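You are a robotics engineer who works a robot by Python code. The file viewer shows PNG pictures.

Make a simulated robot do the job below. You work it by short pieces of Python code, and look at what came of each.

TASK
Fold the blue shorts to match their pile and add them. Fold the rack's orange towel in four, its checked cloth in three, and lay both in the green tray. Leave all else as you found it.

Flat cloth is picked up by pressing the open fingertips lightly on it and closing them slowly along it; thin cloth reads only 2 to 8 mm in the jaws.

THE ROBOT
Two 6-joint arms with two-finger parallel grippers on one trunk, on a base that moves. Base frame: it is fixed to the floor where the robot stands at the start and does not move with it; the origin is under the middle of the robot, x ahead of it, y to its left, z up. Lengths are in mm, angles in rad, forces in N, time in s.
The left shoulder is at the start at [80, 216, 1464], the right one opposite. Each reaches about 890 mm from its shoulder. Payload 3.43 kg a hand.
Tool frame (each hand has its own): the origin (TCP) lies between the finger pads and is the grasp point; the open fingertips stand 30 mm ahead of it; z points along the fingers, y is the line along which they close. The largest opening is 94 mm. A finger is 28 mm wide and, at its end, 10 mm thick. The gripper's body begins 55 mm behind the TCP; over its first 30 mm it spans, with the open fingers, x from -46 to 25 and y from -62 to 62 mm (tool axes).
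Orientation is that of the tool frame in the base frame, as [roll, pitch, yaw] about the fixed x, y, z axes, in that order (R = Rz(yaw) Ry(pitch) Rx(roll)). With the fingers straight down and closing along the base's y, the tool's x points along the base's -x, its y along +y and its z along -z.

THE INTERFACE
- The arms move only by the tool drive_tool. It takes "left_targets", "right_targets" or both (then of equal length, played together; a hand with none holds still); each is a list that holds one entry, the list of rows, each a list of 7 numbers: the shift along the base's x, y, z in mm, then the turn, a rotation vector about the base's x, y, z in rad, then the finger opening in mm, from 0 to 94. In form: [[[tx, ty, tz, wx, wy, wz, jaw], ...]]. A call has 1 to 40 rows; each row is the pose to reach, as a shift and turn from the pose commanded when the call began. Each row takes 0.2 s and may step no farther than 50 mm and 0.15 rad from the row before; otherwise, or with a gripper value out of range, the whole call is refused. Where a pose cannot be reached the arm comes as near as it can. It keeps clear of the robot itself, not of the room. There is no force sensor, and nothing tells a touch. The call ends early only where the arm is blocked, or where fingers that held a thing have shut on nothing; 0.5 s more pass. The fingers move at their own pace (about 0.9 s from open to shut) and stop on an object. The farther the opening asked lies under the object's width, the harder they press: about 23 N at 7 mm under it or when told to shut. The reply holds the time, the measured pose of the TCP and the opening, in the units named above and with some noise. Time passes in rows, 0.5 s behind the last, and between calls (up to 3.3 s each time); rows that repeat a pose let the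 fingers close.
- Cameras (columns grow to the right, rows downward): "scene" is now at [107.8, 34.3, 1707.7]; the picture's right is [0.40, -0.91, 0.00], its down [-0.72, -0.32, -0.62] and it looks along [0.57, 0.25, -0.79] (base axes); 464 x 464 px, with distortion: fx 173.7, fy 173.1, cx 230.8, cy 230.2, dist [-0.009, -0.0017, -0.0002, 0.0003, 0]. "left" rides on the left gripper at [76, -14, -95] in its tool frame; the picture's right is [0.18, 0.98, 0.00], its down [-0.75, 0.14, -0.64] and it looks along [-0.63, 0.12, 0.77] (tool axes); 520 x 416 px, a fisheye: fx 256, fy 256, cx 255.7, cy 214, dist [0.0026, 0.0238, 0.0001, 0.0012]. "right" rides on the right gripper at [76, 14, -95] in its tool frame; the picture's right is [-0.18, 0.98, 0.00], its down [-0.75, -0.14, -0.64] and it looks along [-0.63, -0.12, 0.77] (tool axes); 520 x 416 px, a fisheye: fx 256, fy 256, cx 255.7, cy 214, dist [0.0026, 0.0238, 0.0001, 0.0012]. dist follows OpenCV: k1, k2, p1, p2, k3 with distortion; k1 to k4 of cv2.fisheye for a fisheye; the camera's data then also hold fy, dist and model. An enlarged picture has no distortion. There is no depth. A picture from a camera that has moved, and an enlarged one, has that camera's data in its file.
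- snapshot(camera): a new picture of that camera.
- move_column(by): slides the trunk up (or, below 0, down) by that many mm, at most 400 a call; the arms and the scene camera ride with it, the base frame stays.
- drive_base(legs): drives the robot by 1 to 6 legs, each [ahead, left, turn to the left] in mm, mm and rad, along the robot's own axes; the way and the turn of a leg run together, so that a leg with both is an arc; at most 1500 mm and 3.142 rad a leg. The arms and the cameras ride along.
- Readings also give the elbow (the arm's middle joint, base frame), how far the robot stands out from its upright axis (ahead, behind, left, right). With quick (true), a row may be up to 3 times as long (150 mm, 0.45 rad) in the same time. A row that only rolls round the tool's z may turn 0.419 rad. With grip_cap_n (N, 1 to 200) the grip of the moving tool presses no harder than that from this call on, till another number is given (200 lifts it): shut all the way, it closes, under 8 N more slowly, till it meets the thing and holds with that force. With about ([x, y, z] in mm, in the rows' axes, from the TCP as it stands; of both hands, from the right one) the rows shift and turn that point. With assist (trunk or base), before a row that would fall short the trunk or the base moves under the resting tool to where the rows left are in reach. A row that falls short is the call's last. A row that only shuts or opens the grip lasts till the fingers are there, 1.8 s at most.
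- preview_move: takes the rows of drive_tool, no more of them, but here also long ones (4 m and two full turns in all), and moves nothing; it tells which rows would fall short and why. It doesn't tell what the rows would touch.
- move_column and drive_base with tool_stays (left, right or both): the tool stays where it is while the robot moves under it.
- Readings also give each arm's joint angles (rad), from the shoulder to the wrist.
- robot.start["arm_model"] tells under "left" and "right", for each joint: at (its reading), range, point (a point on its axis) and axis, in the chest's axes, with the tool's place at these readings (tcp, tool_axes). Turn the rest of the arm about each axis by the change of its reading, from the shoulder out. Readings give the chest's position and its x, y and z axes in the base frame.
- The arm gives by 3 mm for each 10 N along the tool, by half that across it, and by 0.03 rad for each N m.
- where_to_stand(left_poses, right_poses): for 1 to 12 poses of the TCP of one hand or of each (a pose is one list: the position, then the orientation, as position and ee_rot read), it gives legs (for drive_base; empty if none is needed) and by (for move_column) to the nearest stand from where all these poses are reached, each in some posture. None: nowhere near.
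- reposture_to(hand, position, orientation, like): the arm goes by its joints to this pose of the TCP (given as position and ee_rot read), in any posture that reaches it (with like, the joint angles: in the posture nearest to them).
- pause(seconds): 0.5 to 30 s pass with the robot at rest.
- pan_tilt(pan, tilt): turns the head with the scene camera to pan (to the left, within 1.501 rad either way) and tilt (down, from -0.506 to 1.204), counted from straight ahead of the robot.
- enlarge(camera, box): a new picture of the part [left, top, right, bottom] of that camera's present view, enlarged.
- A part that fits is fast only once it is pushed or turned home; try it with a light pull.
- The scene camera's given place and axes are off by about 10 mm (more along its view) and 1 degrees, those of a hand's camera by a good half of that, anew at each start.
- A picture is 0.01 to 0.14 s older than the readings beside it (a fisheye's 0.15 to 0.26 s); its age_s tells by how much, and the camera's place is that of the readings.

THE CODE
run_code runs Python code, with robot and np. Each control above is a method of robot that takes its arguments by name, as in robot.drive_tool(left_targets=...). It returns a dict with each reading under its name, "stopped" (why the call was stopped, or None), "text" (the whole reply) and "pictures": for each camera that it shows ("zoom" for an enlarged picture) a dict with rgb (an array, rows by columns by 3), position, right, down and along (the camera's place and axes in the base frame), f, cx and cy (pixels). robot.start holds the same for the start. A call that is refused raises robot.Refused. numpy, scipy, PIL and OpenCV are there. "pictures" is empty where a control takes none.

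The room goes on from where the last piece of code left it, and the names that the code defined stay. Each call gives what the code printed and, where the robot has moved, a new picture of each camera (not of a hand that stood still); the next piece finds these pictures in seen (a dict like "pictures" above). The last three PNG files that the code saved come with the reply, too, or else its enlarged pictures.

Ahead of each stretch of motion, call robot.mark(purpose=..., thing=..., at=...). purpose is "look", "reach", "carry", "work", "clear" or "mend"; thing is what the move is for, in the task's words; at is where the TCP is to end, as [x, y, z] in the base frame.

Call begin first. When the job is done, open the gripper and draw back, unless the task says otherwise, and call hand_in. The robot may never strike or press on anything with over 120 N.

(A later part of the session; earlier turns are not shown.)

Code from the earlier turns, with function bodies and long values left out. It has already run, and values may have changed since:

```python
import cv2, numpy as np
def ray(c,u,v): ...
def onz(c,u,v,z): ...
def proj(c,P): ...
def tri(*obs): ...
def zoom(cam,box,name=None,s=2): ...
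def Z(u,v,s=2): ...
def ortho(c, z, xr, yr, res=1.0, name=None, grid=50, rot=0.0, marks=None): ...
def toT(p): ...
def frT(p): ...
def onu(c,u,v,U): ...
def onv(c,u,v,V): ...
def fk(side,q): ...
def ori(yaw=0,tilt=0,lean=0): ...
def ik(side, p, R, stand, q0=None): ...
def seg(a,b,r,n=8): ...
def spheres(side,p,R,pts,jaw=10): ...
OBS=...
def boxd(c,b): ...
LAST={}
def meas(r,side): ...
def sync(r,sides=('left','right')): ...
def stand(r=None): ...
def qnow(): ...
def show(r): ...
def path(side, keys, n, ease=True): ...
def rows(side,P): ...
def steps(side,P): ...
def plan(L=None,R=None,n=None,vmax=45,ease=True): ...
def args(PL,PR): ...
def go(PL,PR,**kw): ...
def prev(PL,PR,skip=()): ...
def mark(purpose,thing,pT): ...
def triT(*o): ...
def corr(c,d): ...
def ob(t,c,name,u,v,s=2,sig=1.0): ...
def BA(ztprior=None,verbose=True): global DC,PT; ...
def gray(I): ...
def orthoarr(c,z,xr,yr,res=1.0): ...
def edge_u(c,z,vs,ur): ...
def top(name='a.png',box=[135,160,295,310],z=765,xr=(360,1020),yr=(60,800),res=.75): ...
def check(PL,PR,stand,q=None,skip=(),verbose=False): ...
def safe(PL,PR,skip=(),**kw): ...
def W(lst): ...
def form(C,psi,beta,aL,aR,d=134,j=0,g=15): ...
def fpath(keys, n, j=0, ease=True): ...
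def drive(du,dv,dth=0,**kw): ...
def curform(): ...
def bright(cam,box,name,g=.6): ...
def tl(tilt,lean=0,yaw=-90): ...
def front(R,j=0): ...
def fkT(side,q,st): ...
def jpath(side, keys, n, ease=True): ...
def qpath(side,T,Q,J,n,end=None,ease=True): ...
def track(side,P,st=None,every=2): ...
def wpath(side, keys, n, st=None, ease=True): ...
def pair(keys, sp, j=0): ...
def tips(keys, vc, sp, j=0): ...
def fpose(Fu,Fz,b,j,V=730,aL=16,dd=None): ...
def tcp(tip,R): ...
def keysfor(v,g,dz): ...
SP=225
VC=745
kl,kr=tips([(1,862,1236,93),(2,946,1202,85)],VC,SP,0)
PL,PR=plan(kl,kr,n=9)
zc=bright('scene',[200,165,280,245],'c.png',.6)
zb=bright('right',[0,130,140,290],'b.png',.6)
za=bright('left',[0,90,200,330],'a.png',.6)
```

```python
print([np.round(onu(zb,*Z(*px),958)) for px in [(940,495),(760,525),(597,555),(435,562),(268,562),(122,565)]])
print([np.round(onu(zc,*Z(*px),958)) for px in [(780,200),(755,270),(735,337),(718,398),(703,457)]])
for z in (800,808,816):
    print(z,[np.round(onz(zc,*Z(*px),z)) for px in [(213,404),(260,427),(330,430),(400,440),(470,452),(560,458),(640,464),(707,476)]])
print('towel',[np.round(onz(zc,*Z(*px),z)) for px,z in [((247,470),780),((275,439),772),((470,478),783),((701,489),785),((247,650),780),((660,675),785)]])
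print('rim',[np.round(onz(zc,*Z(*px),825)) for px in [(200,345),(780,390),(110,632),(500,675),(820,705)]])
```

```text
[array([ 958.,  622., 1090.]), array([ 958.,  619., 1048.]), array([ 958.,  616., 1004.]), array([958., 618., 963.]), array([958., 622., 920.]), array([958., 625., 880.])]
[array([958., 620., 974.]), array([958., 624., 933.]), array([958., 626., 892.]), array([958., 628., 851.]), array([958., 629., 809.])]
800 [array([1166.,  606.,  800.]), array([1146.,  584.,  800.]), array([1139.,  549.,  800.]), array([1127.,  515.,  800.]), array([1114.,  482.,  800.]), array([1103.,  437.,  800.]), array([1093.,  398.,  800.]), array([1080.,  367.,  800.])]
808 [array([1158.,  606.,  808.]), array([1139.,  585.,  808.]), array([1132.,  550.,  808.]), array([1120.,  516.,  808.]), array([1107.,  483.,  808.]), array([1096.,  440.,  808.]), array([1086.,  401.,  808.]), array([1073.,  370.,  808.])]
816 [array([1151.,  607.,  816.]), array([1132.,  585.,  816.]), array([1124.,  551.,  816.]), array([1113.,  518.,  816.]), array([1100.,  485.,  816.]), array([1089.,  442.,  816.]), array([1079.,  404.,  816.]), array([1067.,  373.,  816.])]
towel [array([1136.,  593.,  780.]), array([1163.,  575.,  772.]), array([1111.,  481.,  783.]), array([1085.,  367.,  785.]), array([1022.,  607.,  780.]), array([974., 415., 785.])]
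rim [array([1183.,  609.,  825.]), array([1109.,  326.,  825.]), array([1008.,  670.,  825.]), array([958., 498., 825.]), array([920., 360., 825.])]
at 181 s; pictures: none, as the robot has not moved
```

```python
oz=lambda c,px,z: np.round(toT(onz(c,*Z(*px),z)))
for z in (800,808,816):
    print(z,[oz(zc,px,z) for px in [(213,404),(260,427),(330,430),(400,440),(470,452),(560,458),(640,464),(707,476)]])
print('towel',[oz(zc,px,z) for px,z in [((247,470),780),((275,439),772),((470,478),783),((701,489),785),((247,650),780),((660,675),785)]])
print('rim',[oz(zc,px,825) for px in [(200,345),(780,390),(110,632),(500,675),(820,705)]])
for a,b in [((780,200),(435,562)),((755,270),(268,562)),((735,337),(122,565))]:
    print(triT((zc,*Z(*a)),(zb,*Z(*b))))
for a,b in [((246,128),(122,172)),((334,146),(213,345)),((424,154),(310,465))]:
    print(triT((zc,*Z(*a)),(za,*Z(*b))))
```

```text
800 [array([977., 878., 800.]), array([964., 852., 800.]), array([965., 817., 800.]), array([962., 781., 800.]), array([958., 745., 800.]), array([958., 700., 800.]), array([958., 659., 800.]), array([954., 626., 800.])]
808 [array([970., 877., 808.]), array([956., 851., 808.]), array([958., 816., 808.]), array([955., 780., 808.]), array([950., 745., 808.]), array([951., 700., 808.]), array([951., 660., 808.]), array([947., 627., 808.])]
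816 [array([962., 876., 816.]), array([949., 850., 816.]), array([951., 815., 816.]), array([948., 780., 816.]), array([943., 745., 816.]), array([944., 700., 816.]), array([944., 661., 816.]), array([939., 628., 816.])]
towel [array([952., 858., 780.]), array([982., 848., 772.]), array([955., 744., 783.]), array([958., 627., 785.]), array([838., 844., 780.]), array([839., 646., 785.])]
rim [array([993., 886., 825.]), array([992., 593., 825.]), array([809., 901., 825.]), array([802., 722., 825.]), array([801., 579., 825.])]
(array([950. , 622.6, 979.7]), [1.0, 1.0])
(array([949.6, 626.6, 940.3]), [1.1, 1.1])
(array([951.4, 628.4, 897.9]), [0.9, 0.9])
(array([966.7, 853.3, 983.3]), [1.6, 1.6])
(array([964.9, 814.6, 978.4]), [1.4, 1.4])
(array([969.7, 775.4, 973.8]), [1.1, 1.1])
at 181 s; pictures: none, as the robot has not moved
```

```python
VC=741
kl,kr=tips([(0.8,952,1180,82),(1.5,928,1157,77),(3.0,878,1104,65),(4.5,824,1050,52)],VC,SP,0)
PL,PR=plan(kl,kr,n=13)
print(steps('left',PL),steps('right',PR))
mark('work','checked cloth',kl[-1][1])
r=safe(PL,PR)
zc=bright('scene',[200,165,280,245],'c.png',.6)
```

```text
(np.float64(19.65378555725212), 0.05929348873662491) (np.float64(19.63885332919378), 0.05929348873662491)
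  near: {('left', 'shelf'): (18, 'cam', 0)}
rows 13 every row is in reach
left [ 800.6  853.4 1068.5] err [ 0.2 -0.1  0. ] rot err [ 0.     0.005 -0.007] w 2.0
right [ 800.3  628.  1068.5] err [-0.1 -0.5  0. ] rot err [ 0.002  0.002 -0.002] w 5.6
t 184.5 stand [ 1.69137e+02  7.27289e+02 -4.00000e-03  1.31390e+03] stopped None
["left joints allow a turn about the tool's z of: [1.571, -4.363]", "right joints allow a turn about the tool's z of: [1.222, -4.712]"]
at 185 s; pictures: scene, right, left, c.png
```

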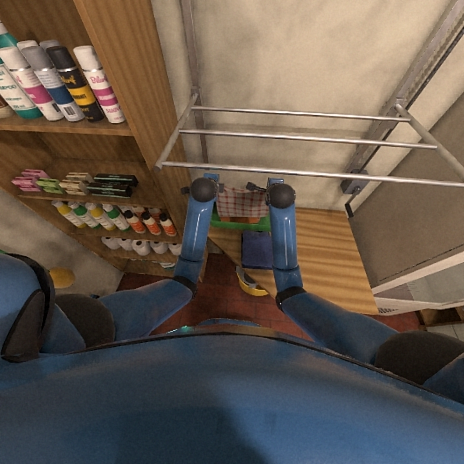

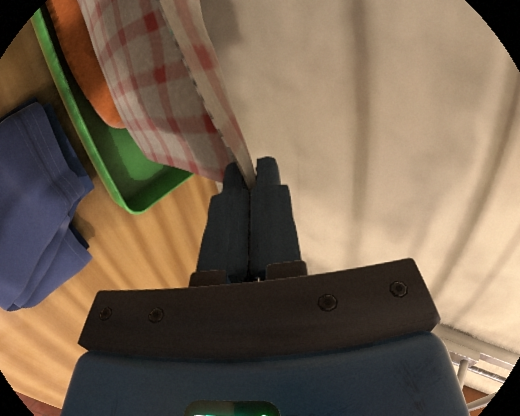

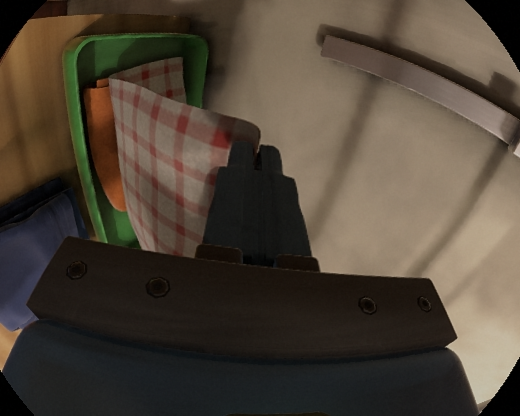

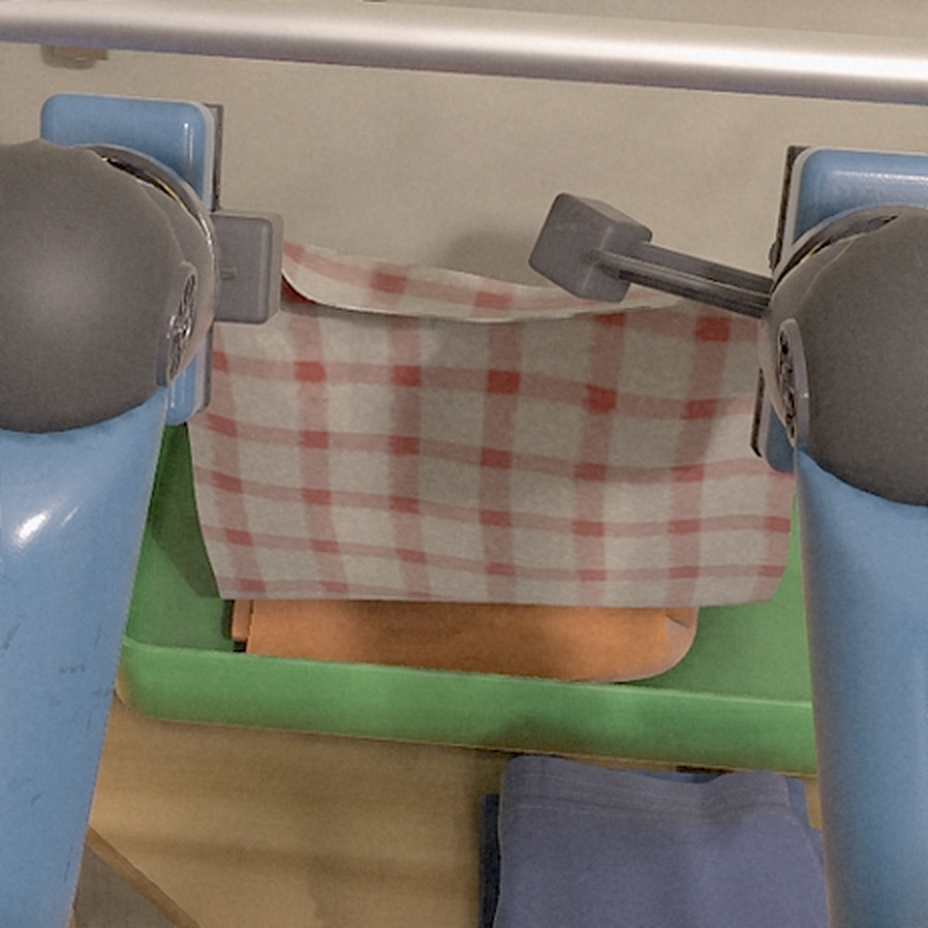

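```python
za=bright('left',[50,20,250,220],'a.png',.55)
zb=bright('right',[40,0,260,220],'b.png',.55)
zc=bright('scene',[200,165,280,245],'c.png',.6)
```

```text
at 185 s; pictures: a.png, b.png, c.png
```

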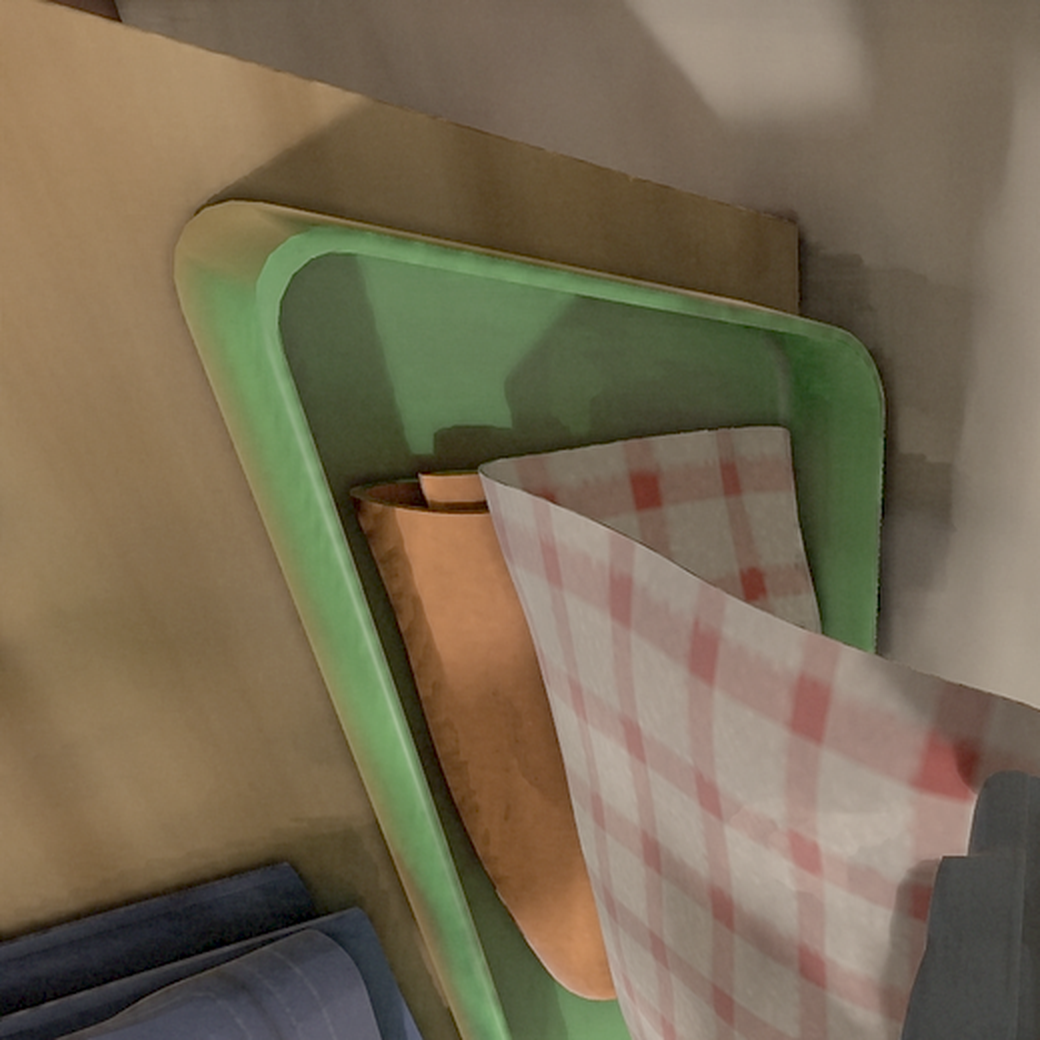

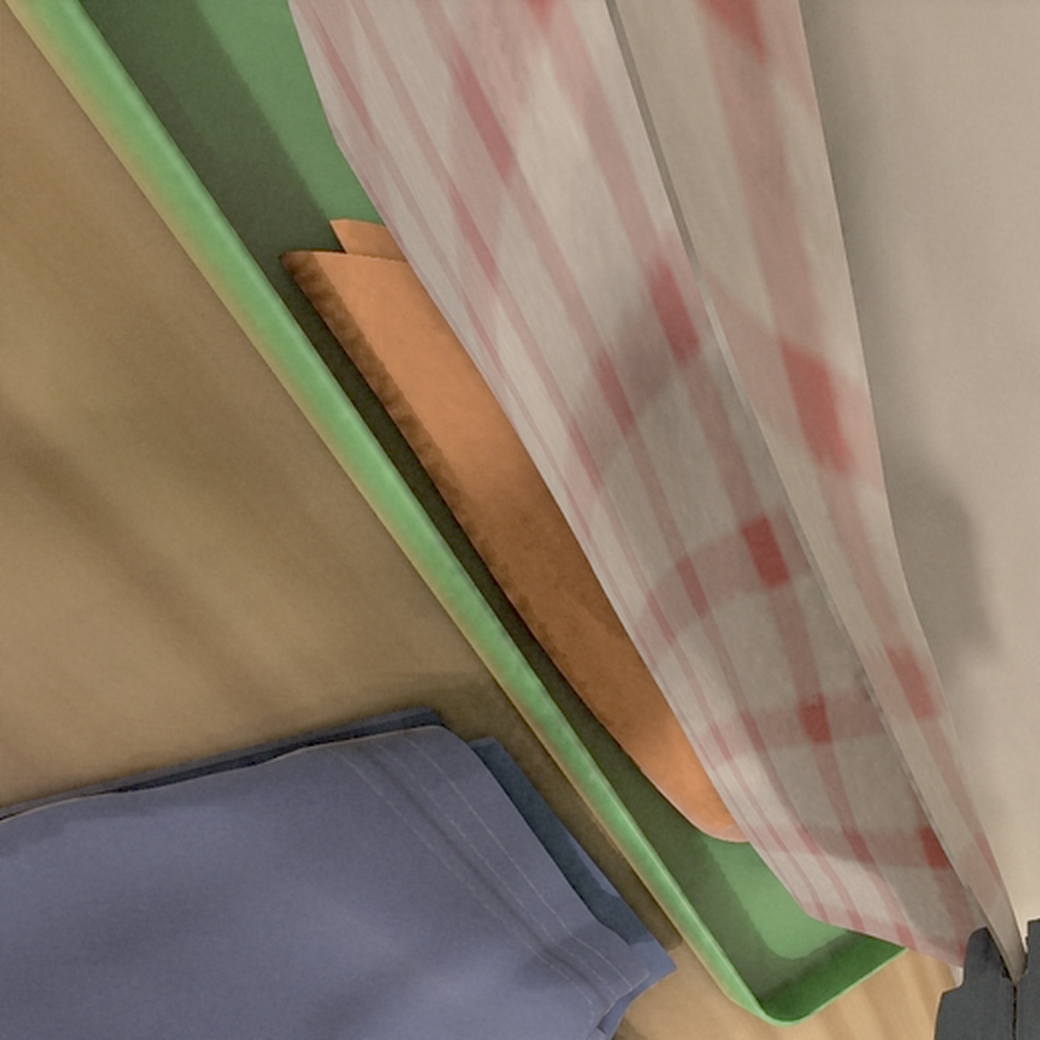

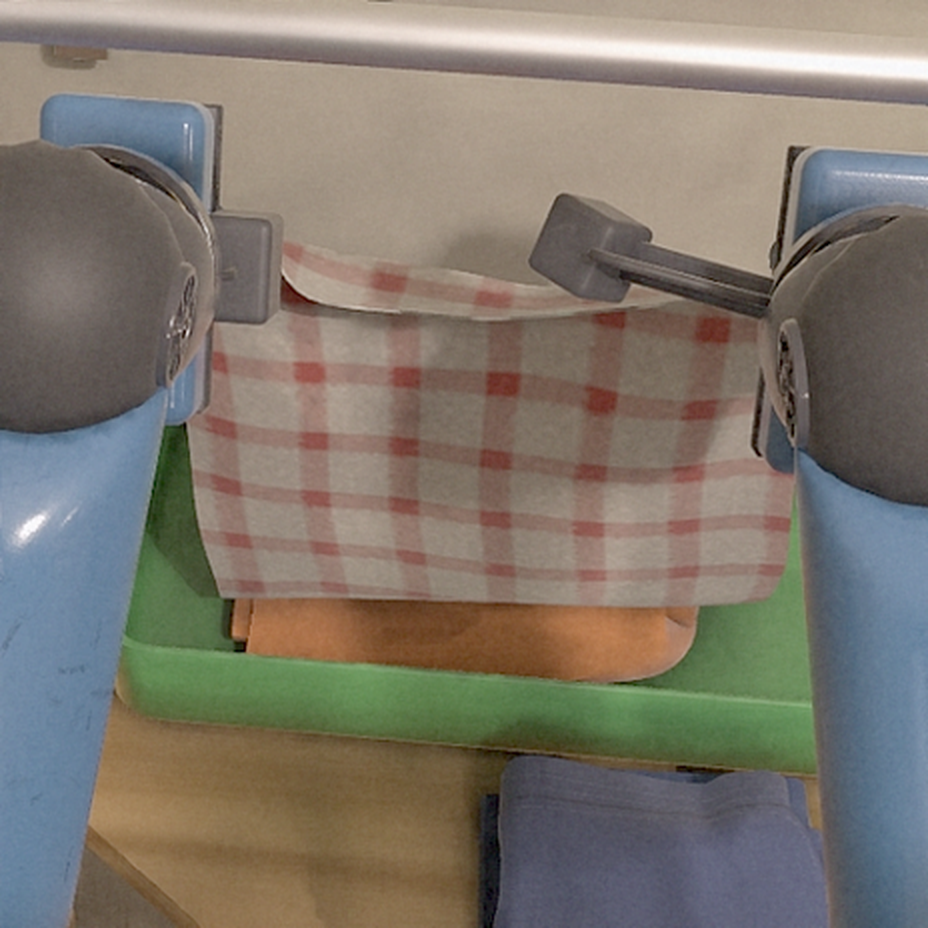

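```python
for z in (772,785,800):
    print(z,[oz(za,px,z) for px in [(790,430),(730,480),(647,490),(753,583),(545,497),(483,468),(820,630),(352,490)]])
for a,b in [((244,586),(548,565)),((234,540),(620,595)),((226,485),(704,650)),((220,425),(810,708)),((220,597),(483,468))]:
    print(triT((zc,*Z(*a)),(za,*Z(*b))))
za2=bright('left',[130,45,200,115],'a.png',.5)
```

```text
772 [array([988., 868., 772.]), array([957., 849., 772.]), array([920., 845., 772.]), array([966., 809., 772.]), array([882., 842., 772.]), array([863., 850., 772.]), array([1004.,  785.,  772.]), array([824., 843., 772.])]
785 [array([978., 870., 785.]), array([948., 852., 785.]), array([913., 848., 785.]), array([957., 813., 785.]), array([876., 845., 785.]), array([858., 853., 785.]), array([993., 790., 785.]), array([820., 846., 785.])]
800 [array([966., 872., 800.]), array([938., 855., 800.]), array([904., 851., 800.]), array([946., 818., 800.]), array([868., 848., 800.]), array([852., 856., 800.]), array([981., 796., 800.]), array([816., 850., 800.])]
(array([847. , 840.4, 826.8]), [6.6, 6.6])
(array([846.7, 843. , 863.4]), [8.4, 8.4])
(array([839.6, 843.8, 911.5]), [9.8, 9.8])
(array([834.9, 844.9, 956.8]), [11.3, 11.3])
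(array([849.7, 857.1, 804.5]), [0.1, 0.1])
at 185 s; pictures: a.png
```

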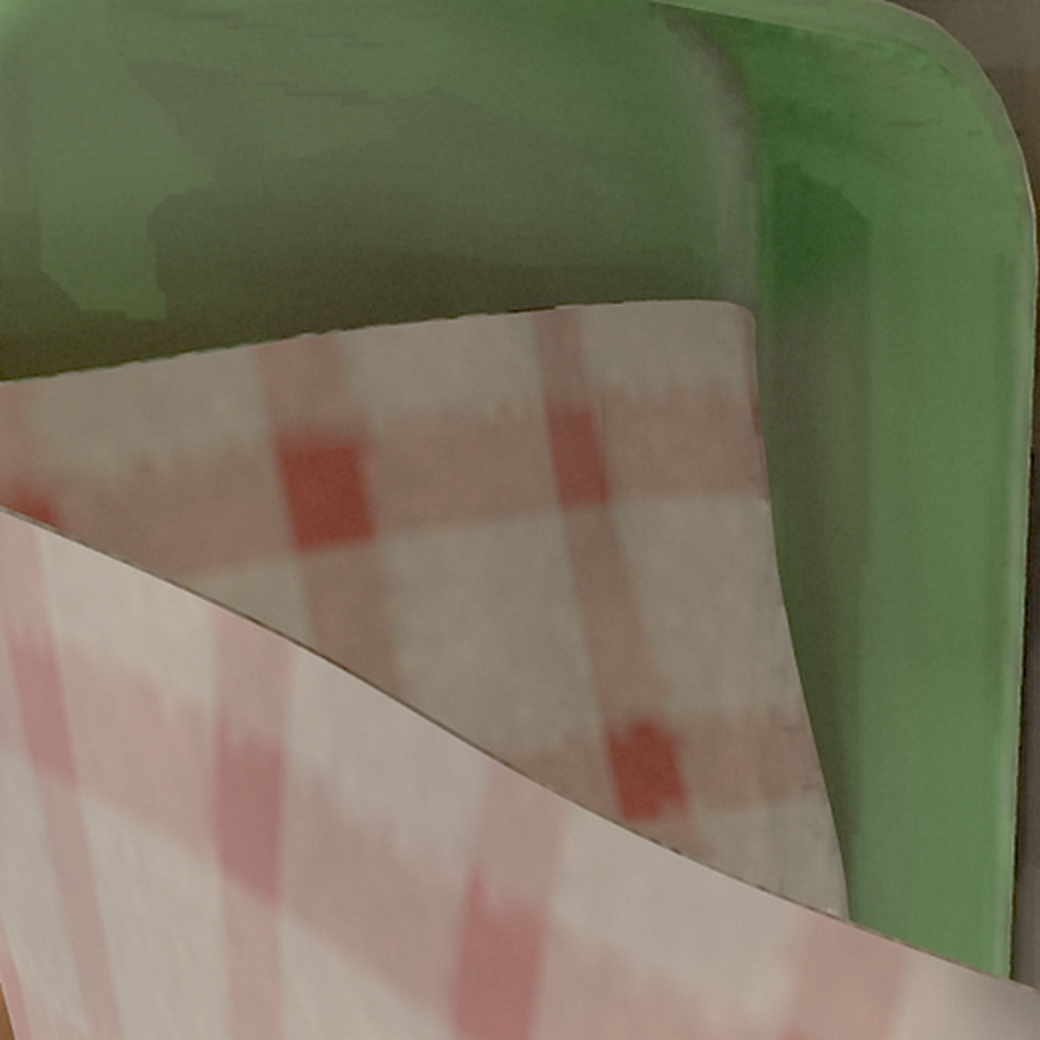

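```python
kl,kr=tips([(1,790,1052,50)],VC,SP,0)
PL,PR=plan(kl,kr,n=4)
mark('work','checked cloth',kl[-1][1])
r=safe(PL,PR)
za=bright('left',[70,20,270,220],'a.png',.55)
zc=bright('scene',[200,165,280,245],'c.png',.6)
```

```text
near: {('left', 'shelf'): (22, 'cam', 2)}
rows 4 every row is in reach
left [ 767.2  853.5 1071.1] err [ 0.2  0.  -0.2] rot err [ 0.004  0.007 -0.009] w 2.0
right [ 767.   627.8 1071.6] err [-0.  -0.7  0.3] rot err [-0.    -0.005 -0.002] w 5.6
t 186.7 stand [ 1.69162e+02  7.27192e+02 -4.00000e-03  1.31390e+03] stopped None
["left joints allow a turn about the tool's z of: [1.571, -4.363]", "right joints allow a turn about the tool's z of: [1.222, -4.712]"]
at 187 s; pictures: scene, right, left, a.png, c.png
```

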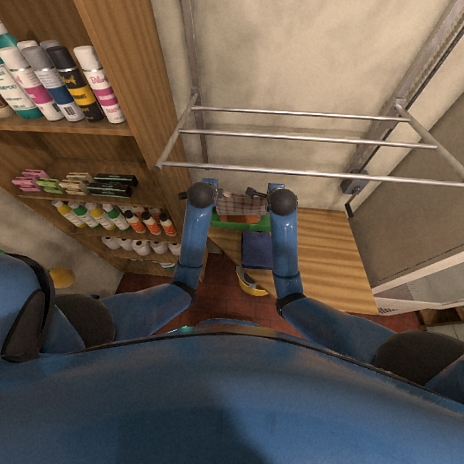

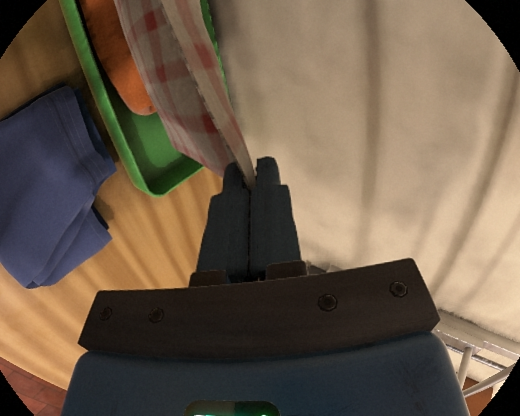

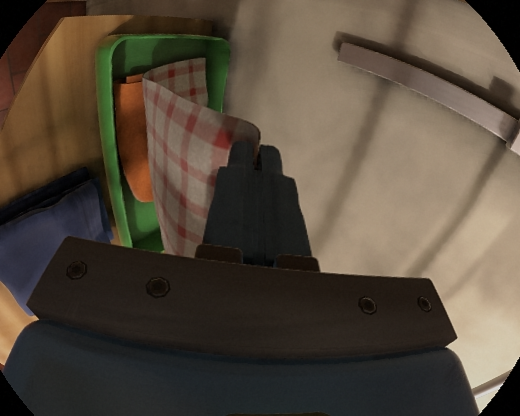

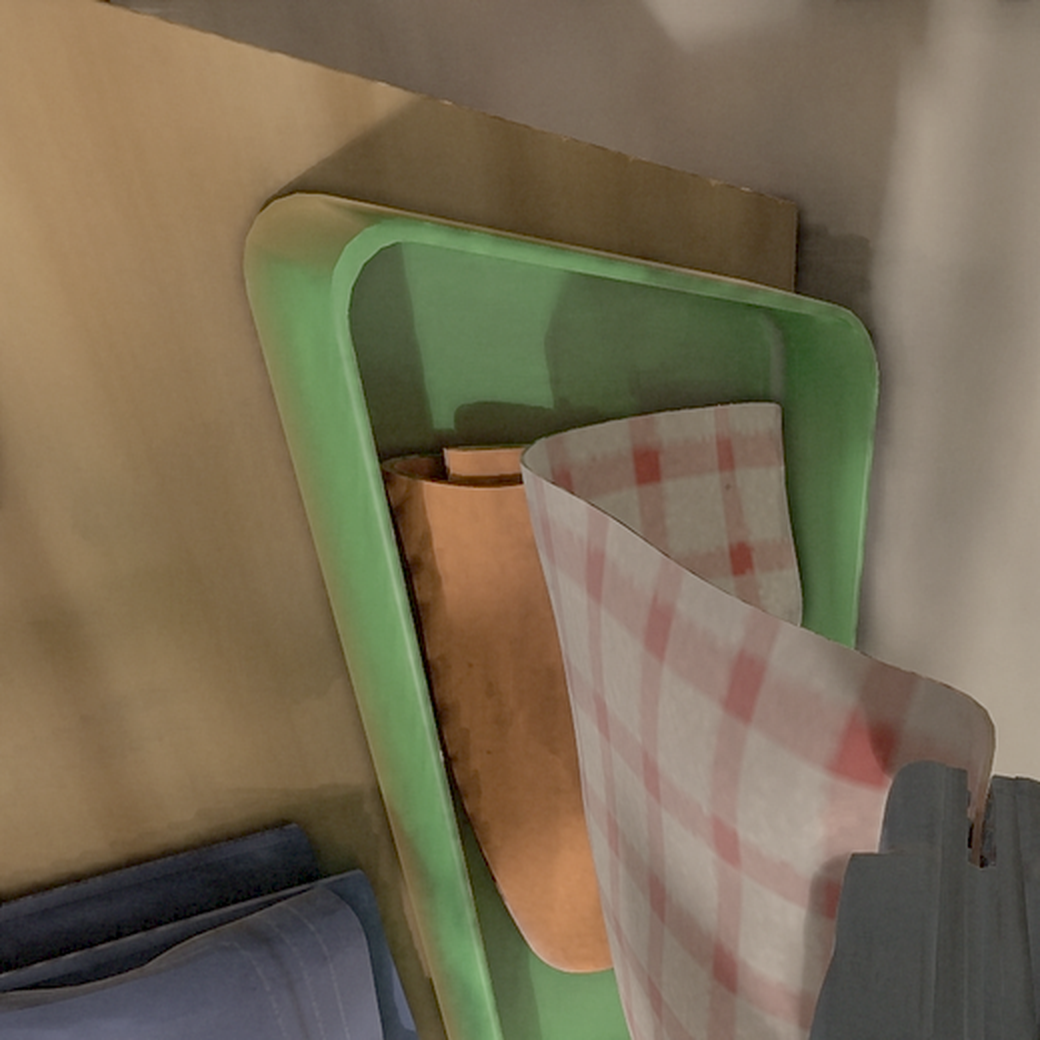

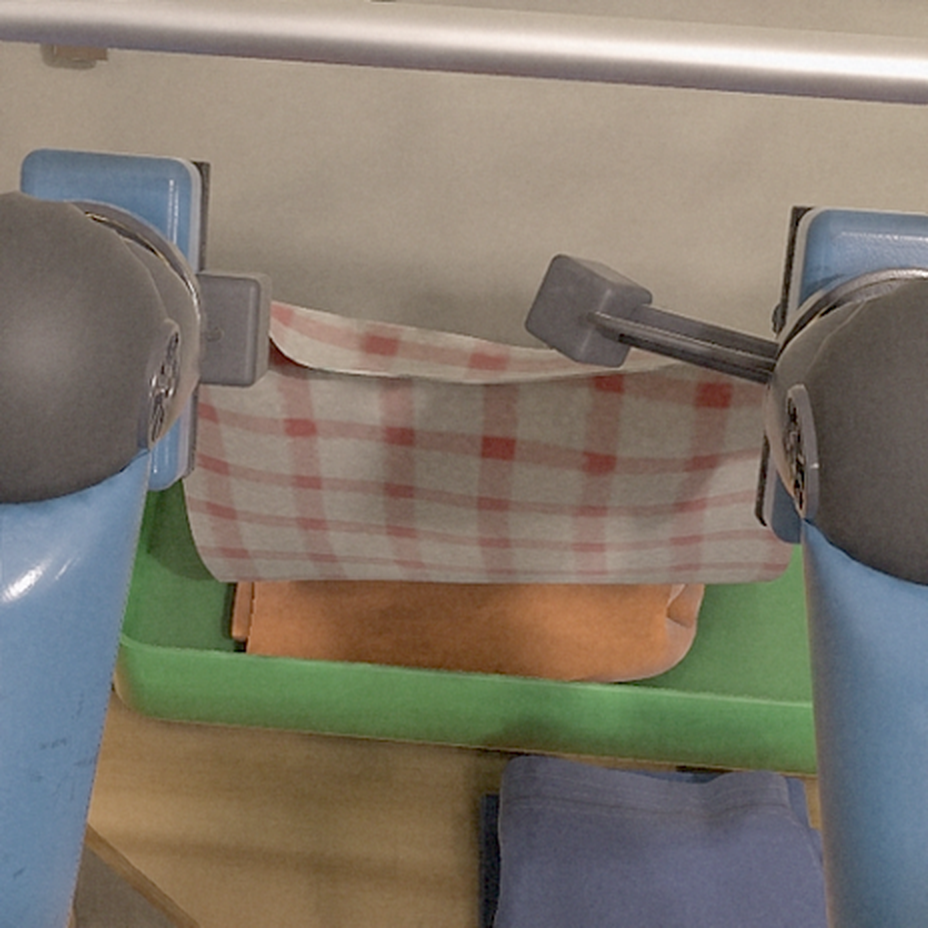

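```python
for a,b in [((577,455),(727,455)),((325,490),(648,467)),((648,770),(741,558)),((752,312),(779,405)),((557,307),(722,405))]:
    print(triT((za2,*Z(*a)),(za,*Z(*b))), oz(za2,a,785), oz(za,b,785))
za3=bright('left',[165,45,225,105],'a.png',.5)
zb=bright('right',[150,0,260,110],'b.png',.5)
```

```text
(array([940.3, 854.6, 797.4]), [0.1, 0.1]) [949. 852. 785.] [950. 852. 785.]
(array([908.1, 849. , 792.8]), [0.2, 0.2]) [912. 848. 785.] [913. 847. 785.]
(array([955.7, 813.5, 787.3]), [0.3, 0.3]) [957. 812. 785.] [957. 813. 785.]
(array([993.1, 866.9, 764.8]), [0.4, 0.4]) [978. 870. 785.] [976. 870. 785.]
(array([944.3, 869.3, 789.2]), [0.2, 0.2]) [947. 868. 785.] [948. 869. 785.]
at 187 s; pictures: a.png, b.png
```

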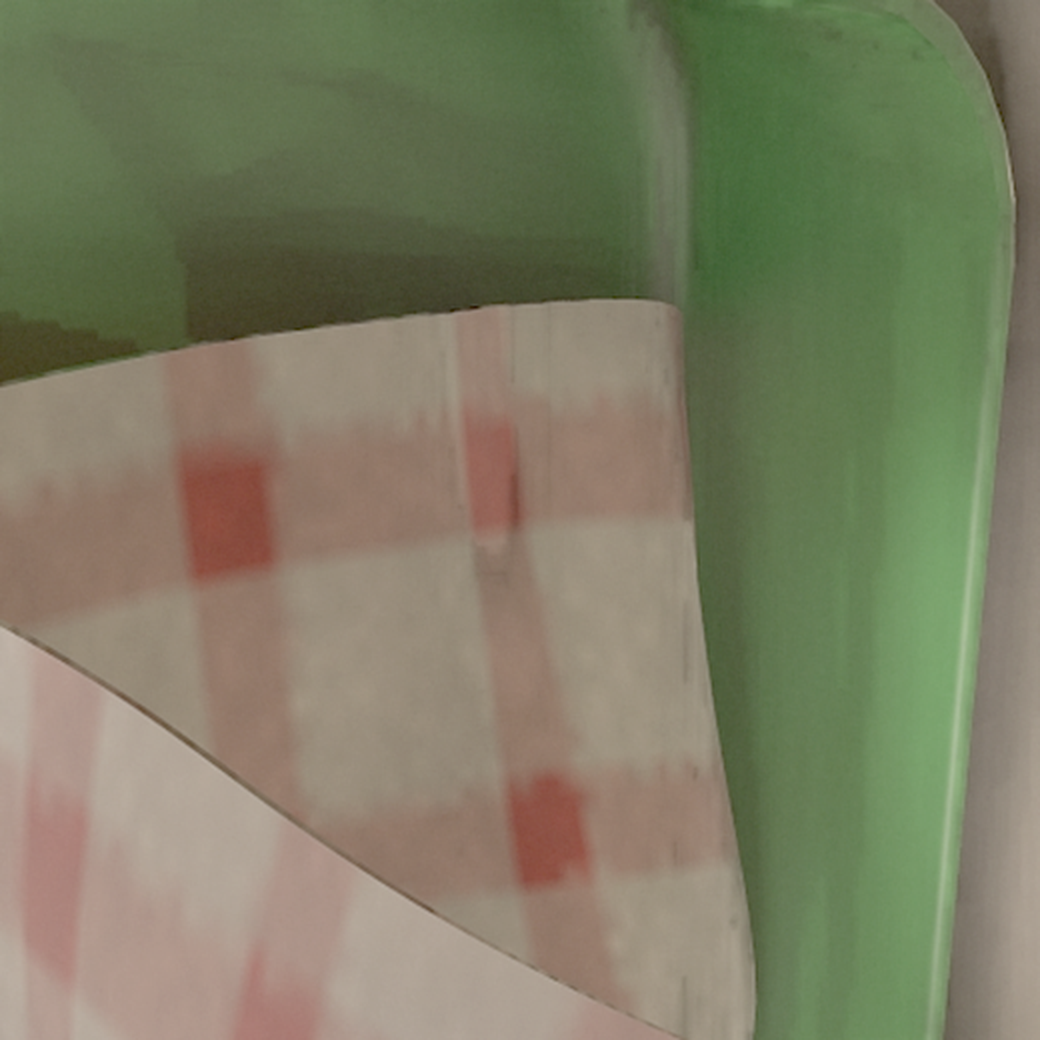

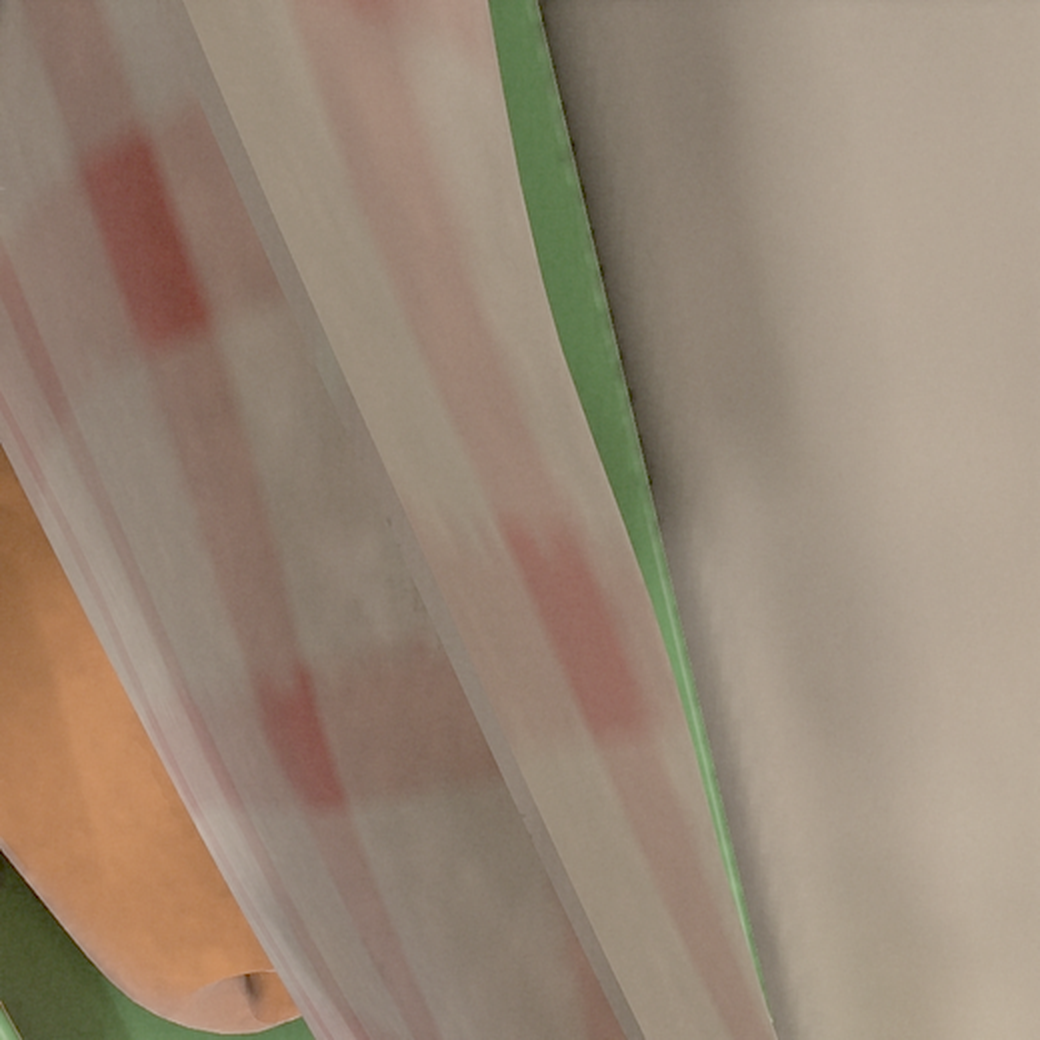

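```python
kl,kr=tips([(1,832,1124,60)],VC,SP,0)
PL,PR=plan(kl,kr,n=6)
mark('mend','checked cloth',kl[-1][1])
r=safe(PL,PR)
za=bright('left',[20,20,220,220],'a.png',.55)
zc=bright('scene',[200,165,280,245],'c.png',.6)
```

```text
near: {('left', 'shelf'): (22, 'cam', 5), ('left', 'rail1'): (25, 'wrist', 5), ('left', 'armL'): (21, 'wrist', 5), ('right', 'rail1'): (25, 'wrist', 5)}
rows 6 every row is in reach
left [ 806.7  853.8 1139. ] err [0.6 0.3 0. ] rot err [ 0.007  0.002 -0.005] w 2.0
right [ 806.3  628.1 1139.8] err [ 0.3 -0.4  0.8] rot err [ 0.002 -0.001 -0.002] w 5.6
t 188.7 stand [ 1.69137e+02  7.27289e+02 -4.00000e-03  1.31390e+03] stopped None
["left joints allow a turn about the tool's z of: [1.571, -4.363]", "right joints allow a turn about the tool's z of: [1.222, -4.712]"]
at 189 s; pictures: scene, right, left, a.png, c.png
```

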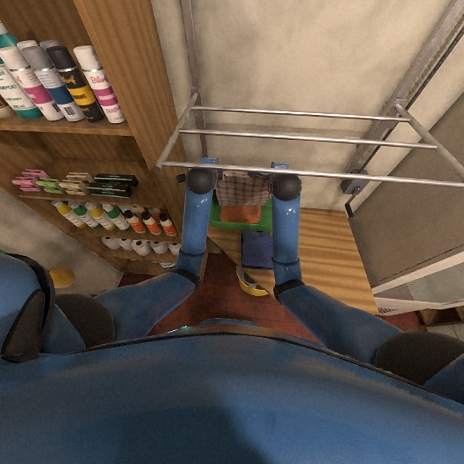

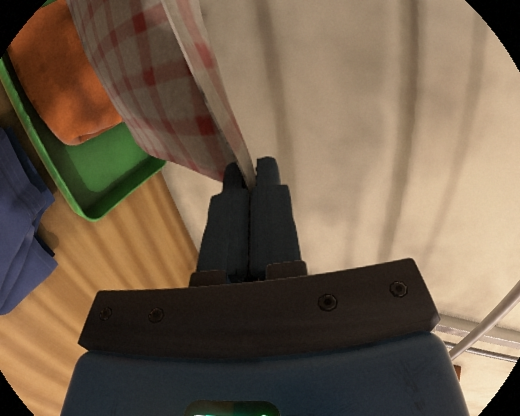

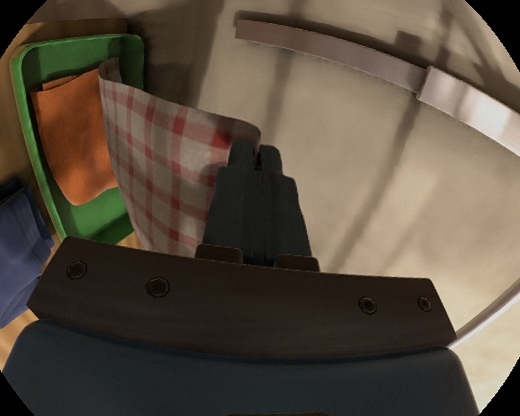

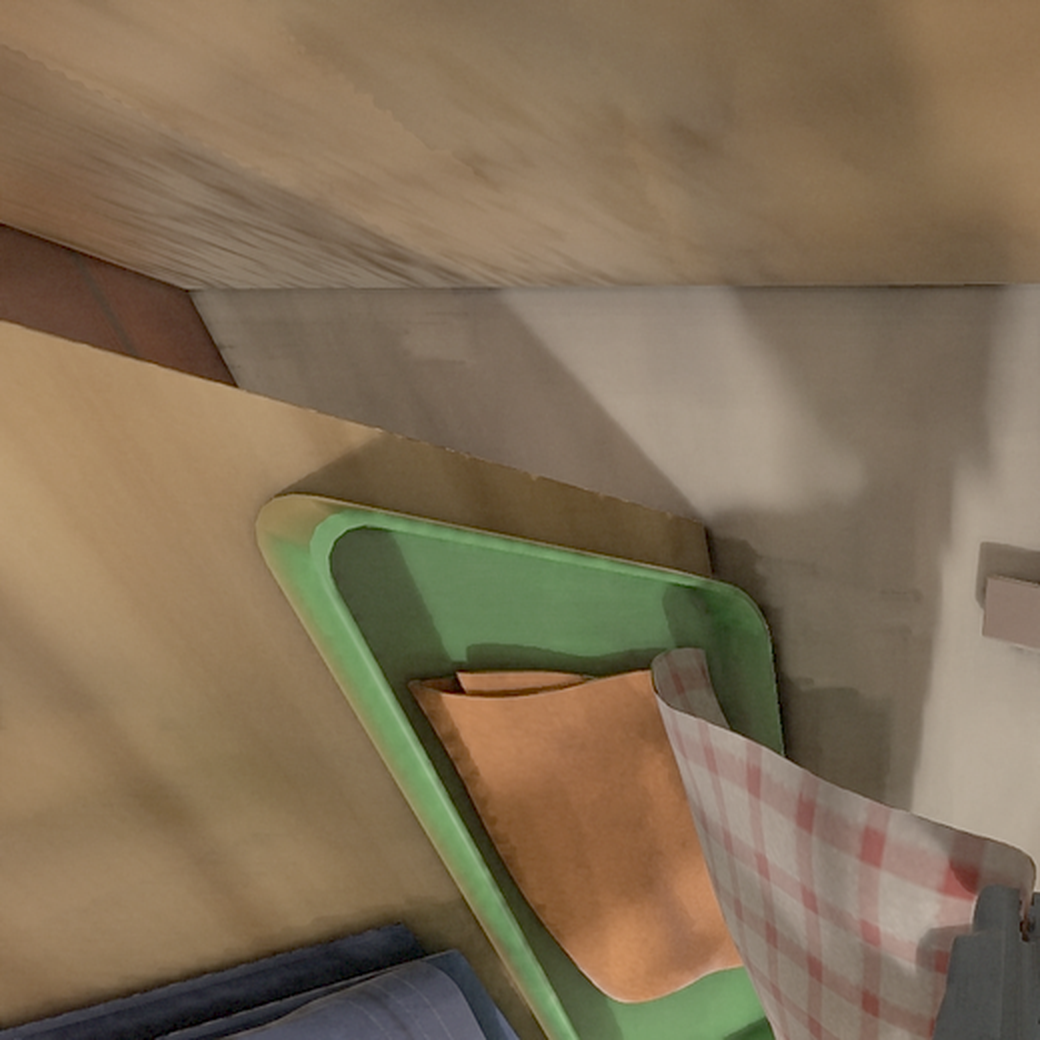

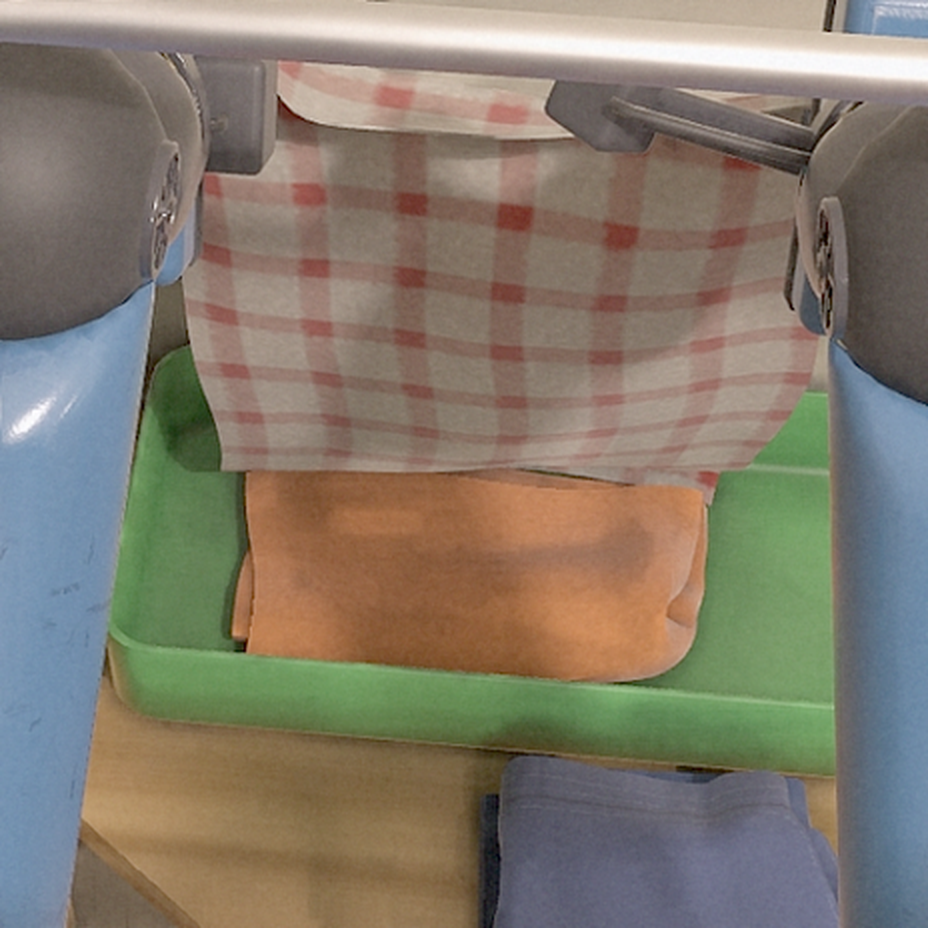

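```python
za=bright('left',[85,45,145,105],'a.png',.5)
zb=bright('right',[60,40,190,170],'b.png',.5)
zc=bright('scene',[230,185,270,225],'c.png',.6)
```

```text
at 189 s; pictures: a.png, b.png, c.png
```

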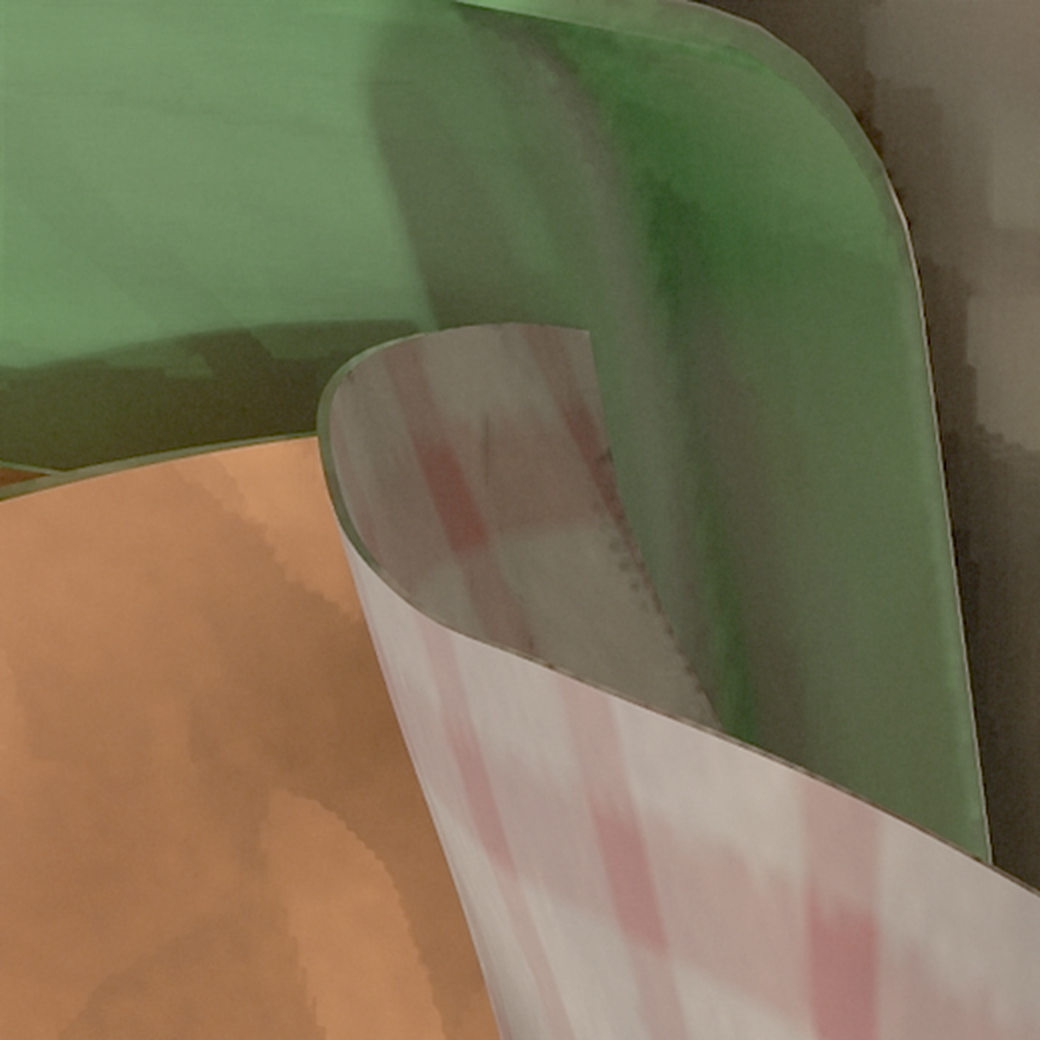

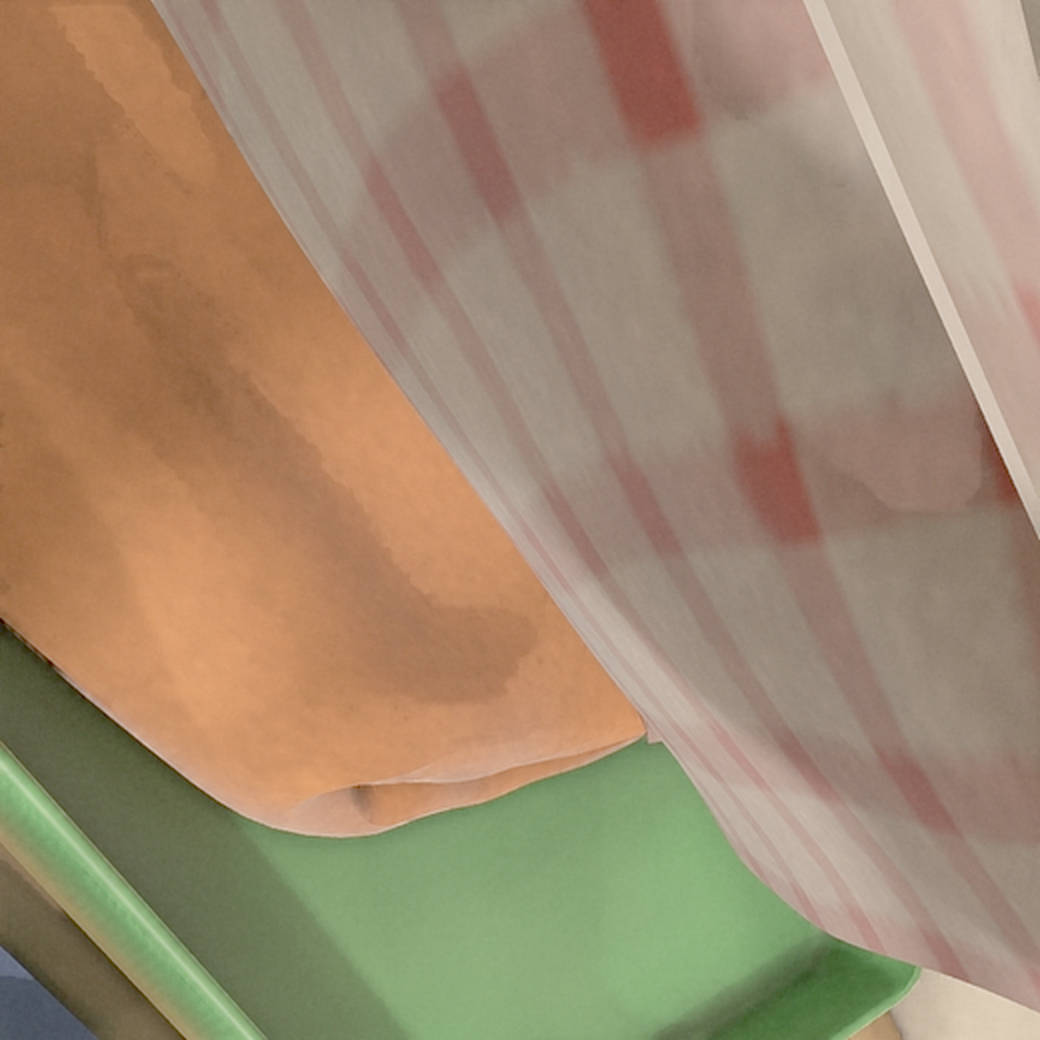

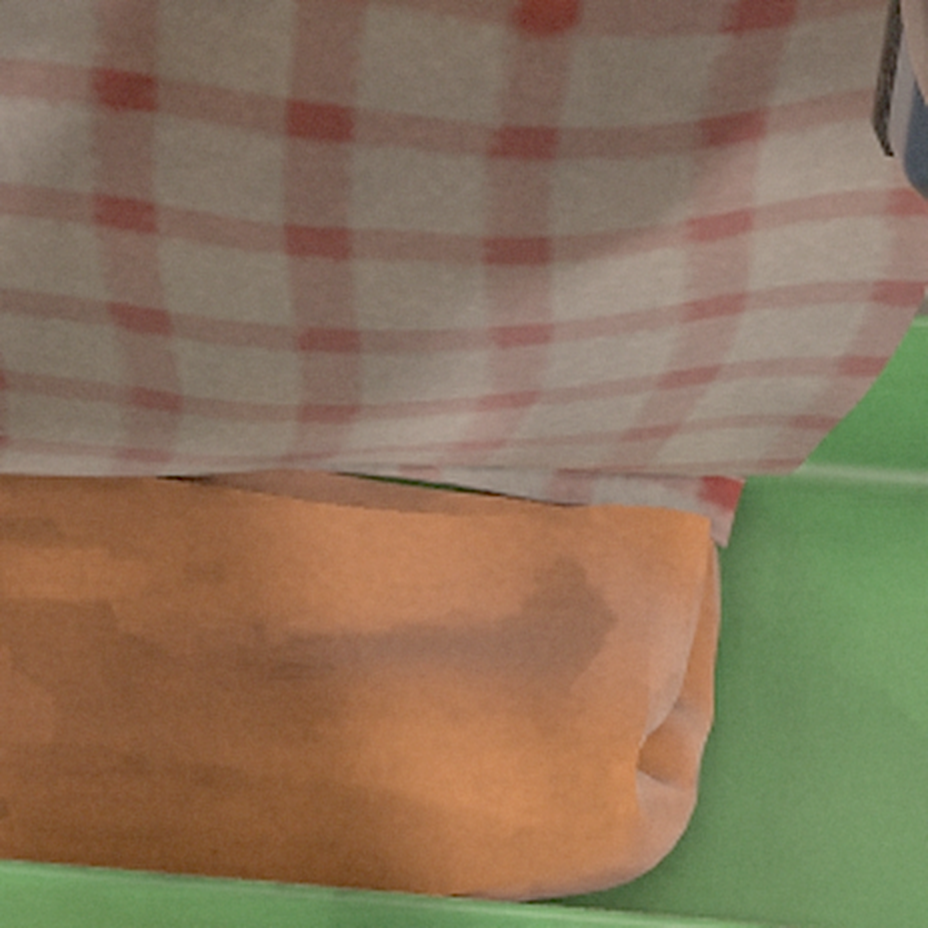

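```python
kl,kr=tips([(1,802,1122,64)],VC,SP,0)
PL,PR=plan(kl,kr,n=4)
mark('mend','checked cloth',kl[-1][1])
r=safe(PL,PR)
za=bright('left',[60,30,180,150],'a.png',.5)
zc=bright('scene',[205,165,275,235],'c.png',.6)
```

```text
near: {('left', 'rail1'): (24, 'wrist', 0), ('left', 'armL'): (24, 'wrist', 0), ('left', 'shelf'): (22, 'cam', 1), ('right', 'rail1'): (24, 'wrist', 0)}
rows 4 every row is in reach
left [ 775.9  853.  1135.2] err [ 0.9 -0.5  0. ] rot err [ 0.005  0.003 -0.006] w 2.0
right [ 774.7  627.6 1135.2] err [-0.4 -0.9  0. ] rot err [ 0.    -0.002  0.   ] w 5.6
t 190.7 stand [ 1.69259e+02  7.27217e+02 -4.00000e-03  1.31390e+03] stopped None
["left joints allow a turn about the tool's z of: [1.571, -4.363]", "right joints allow a turn about the tool's z of: [1.222, -4.712]"]
at 191 s; pictures: scene, right, left, a.png, c.png
```

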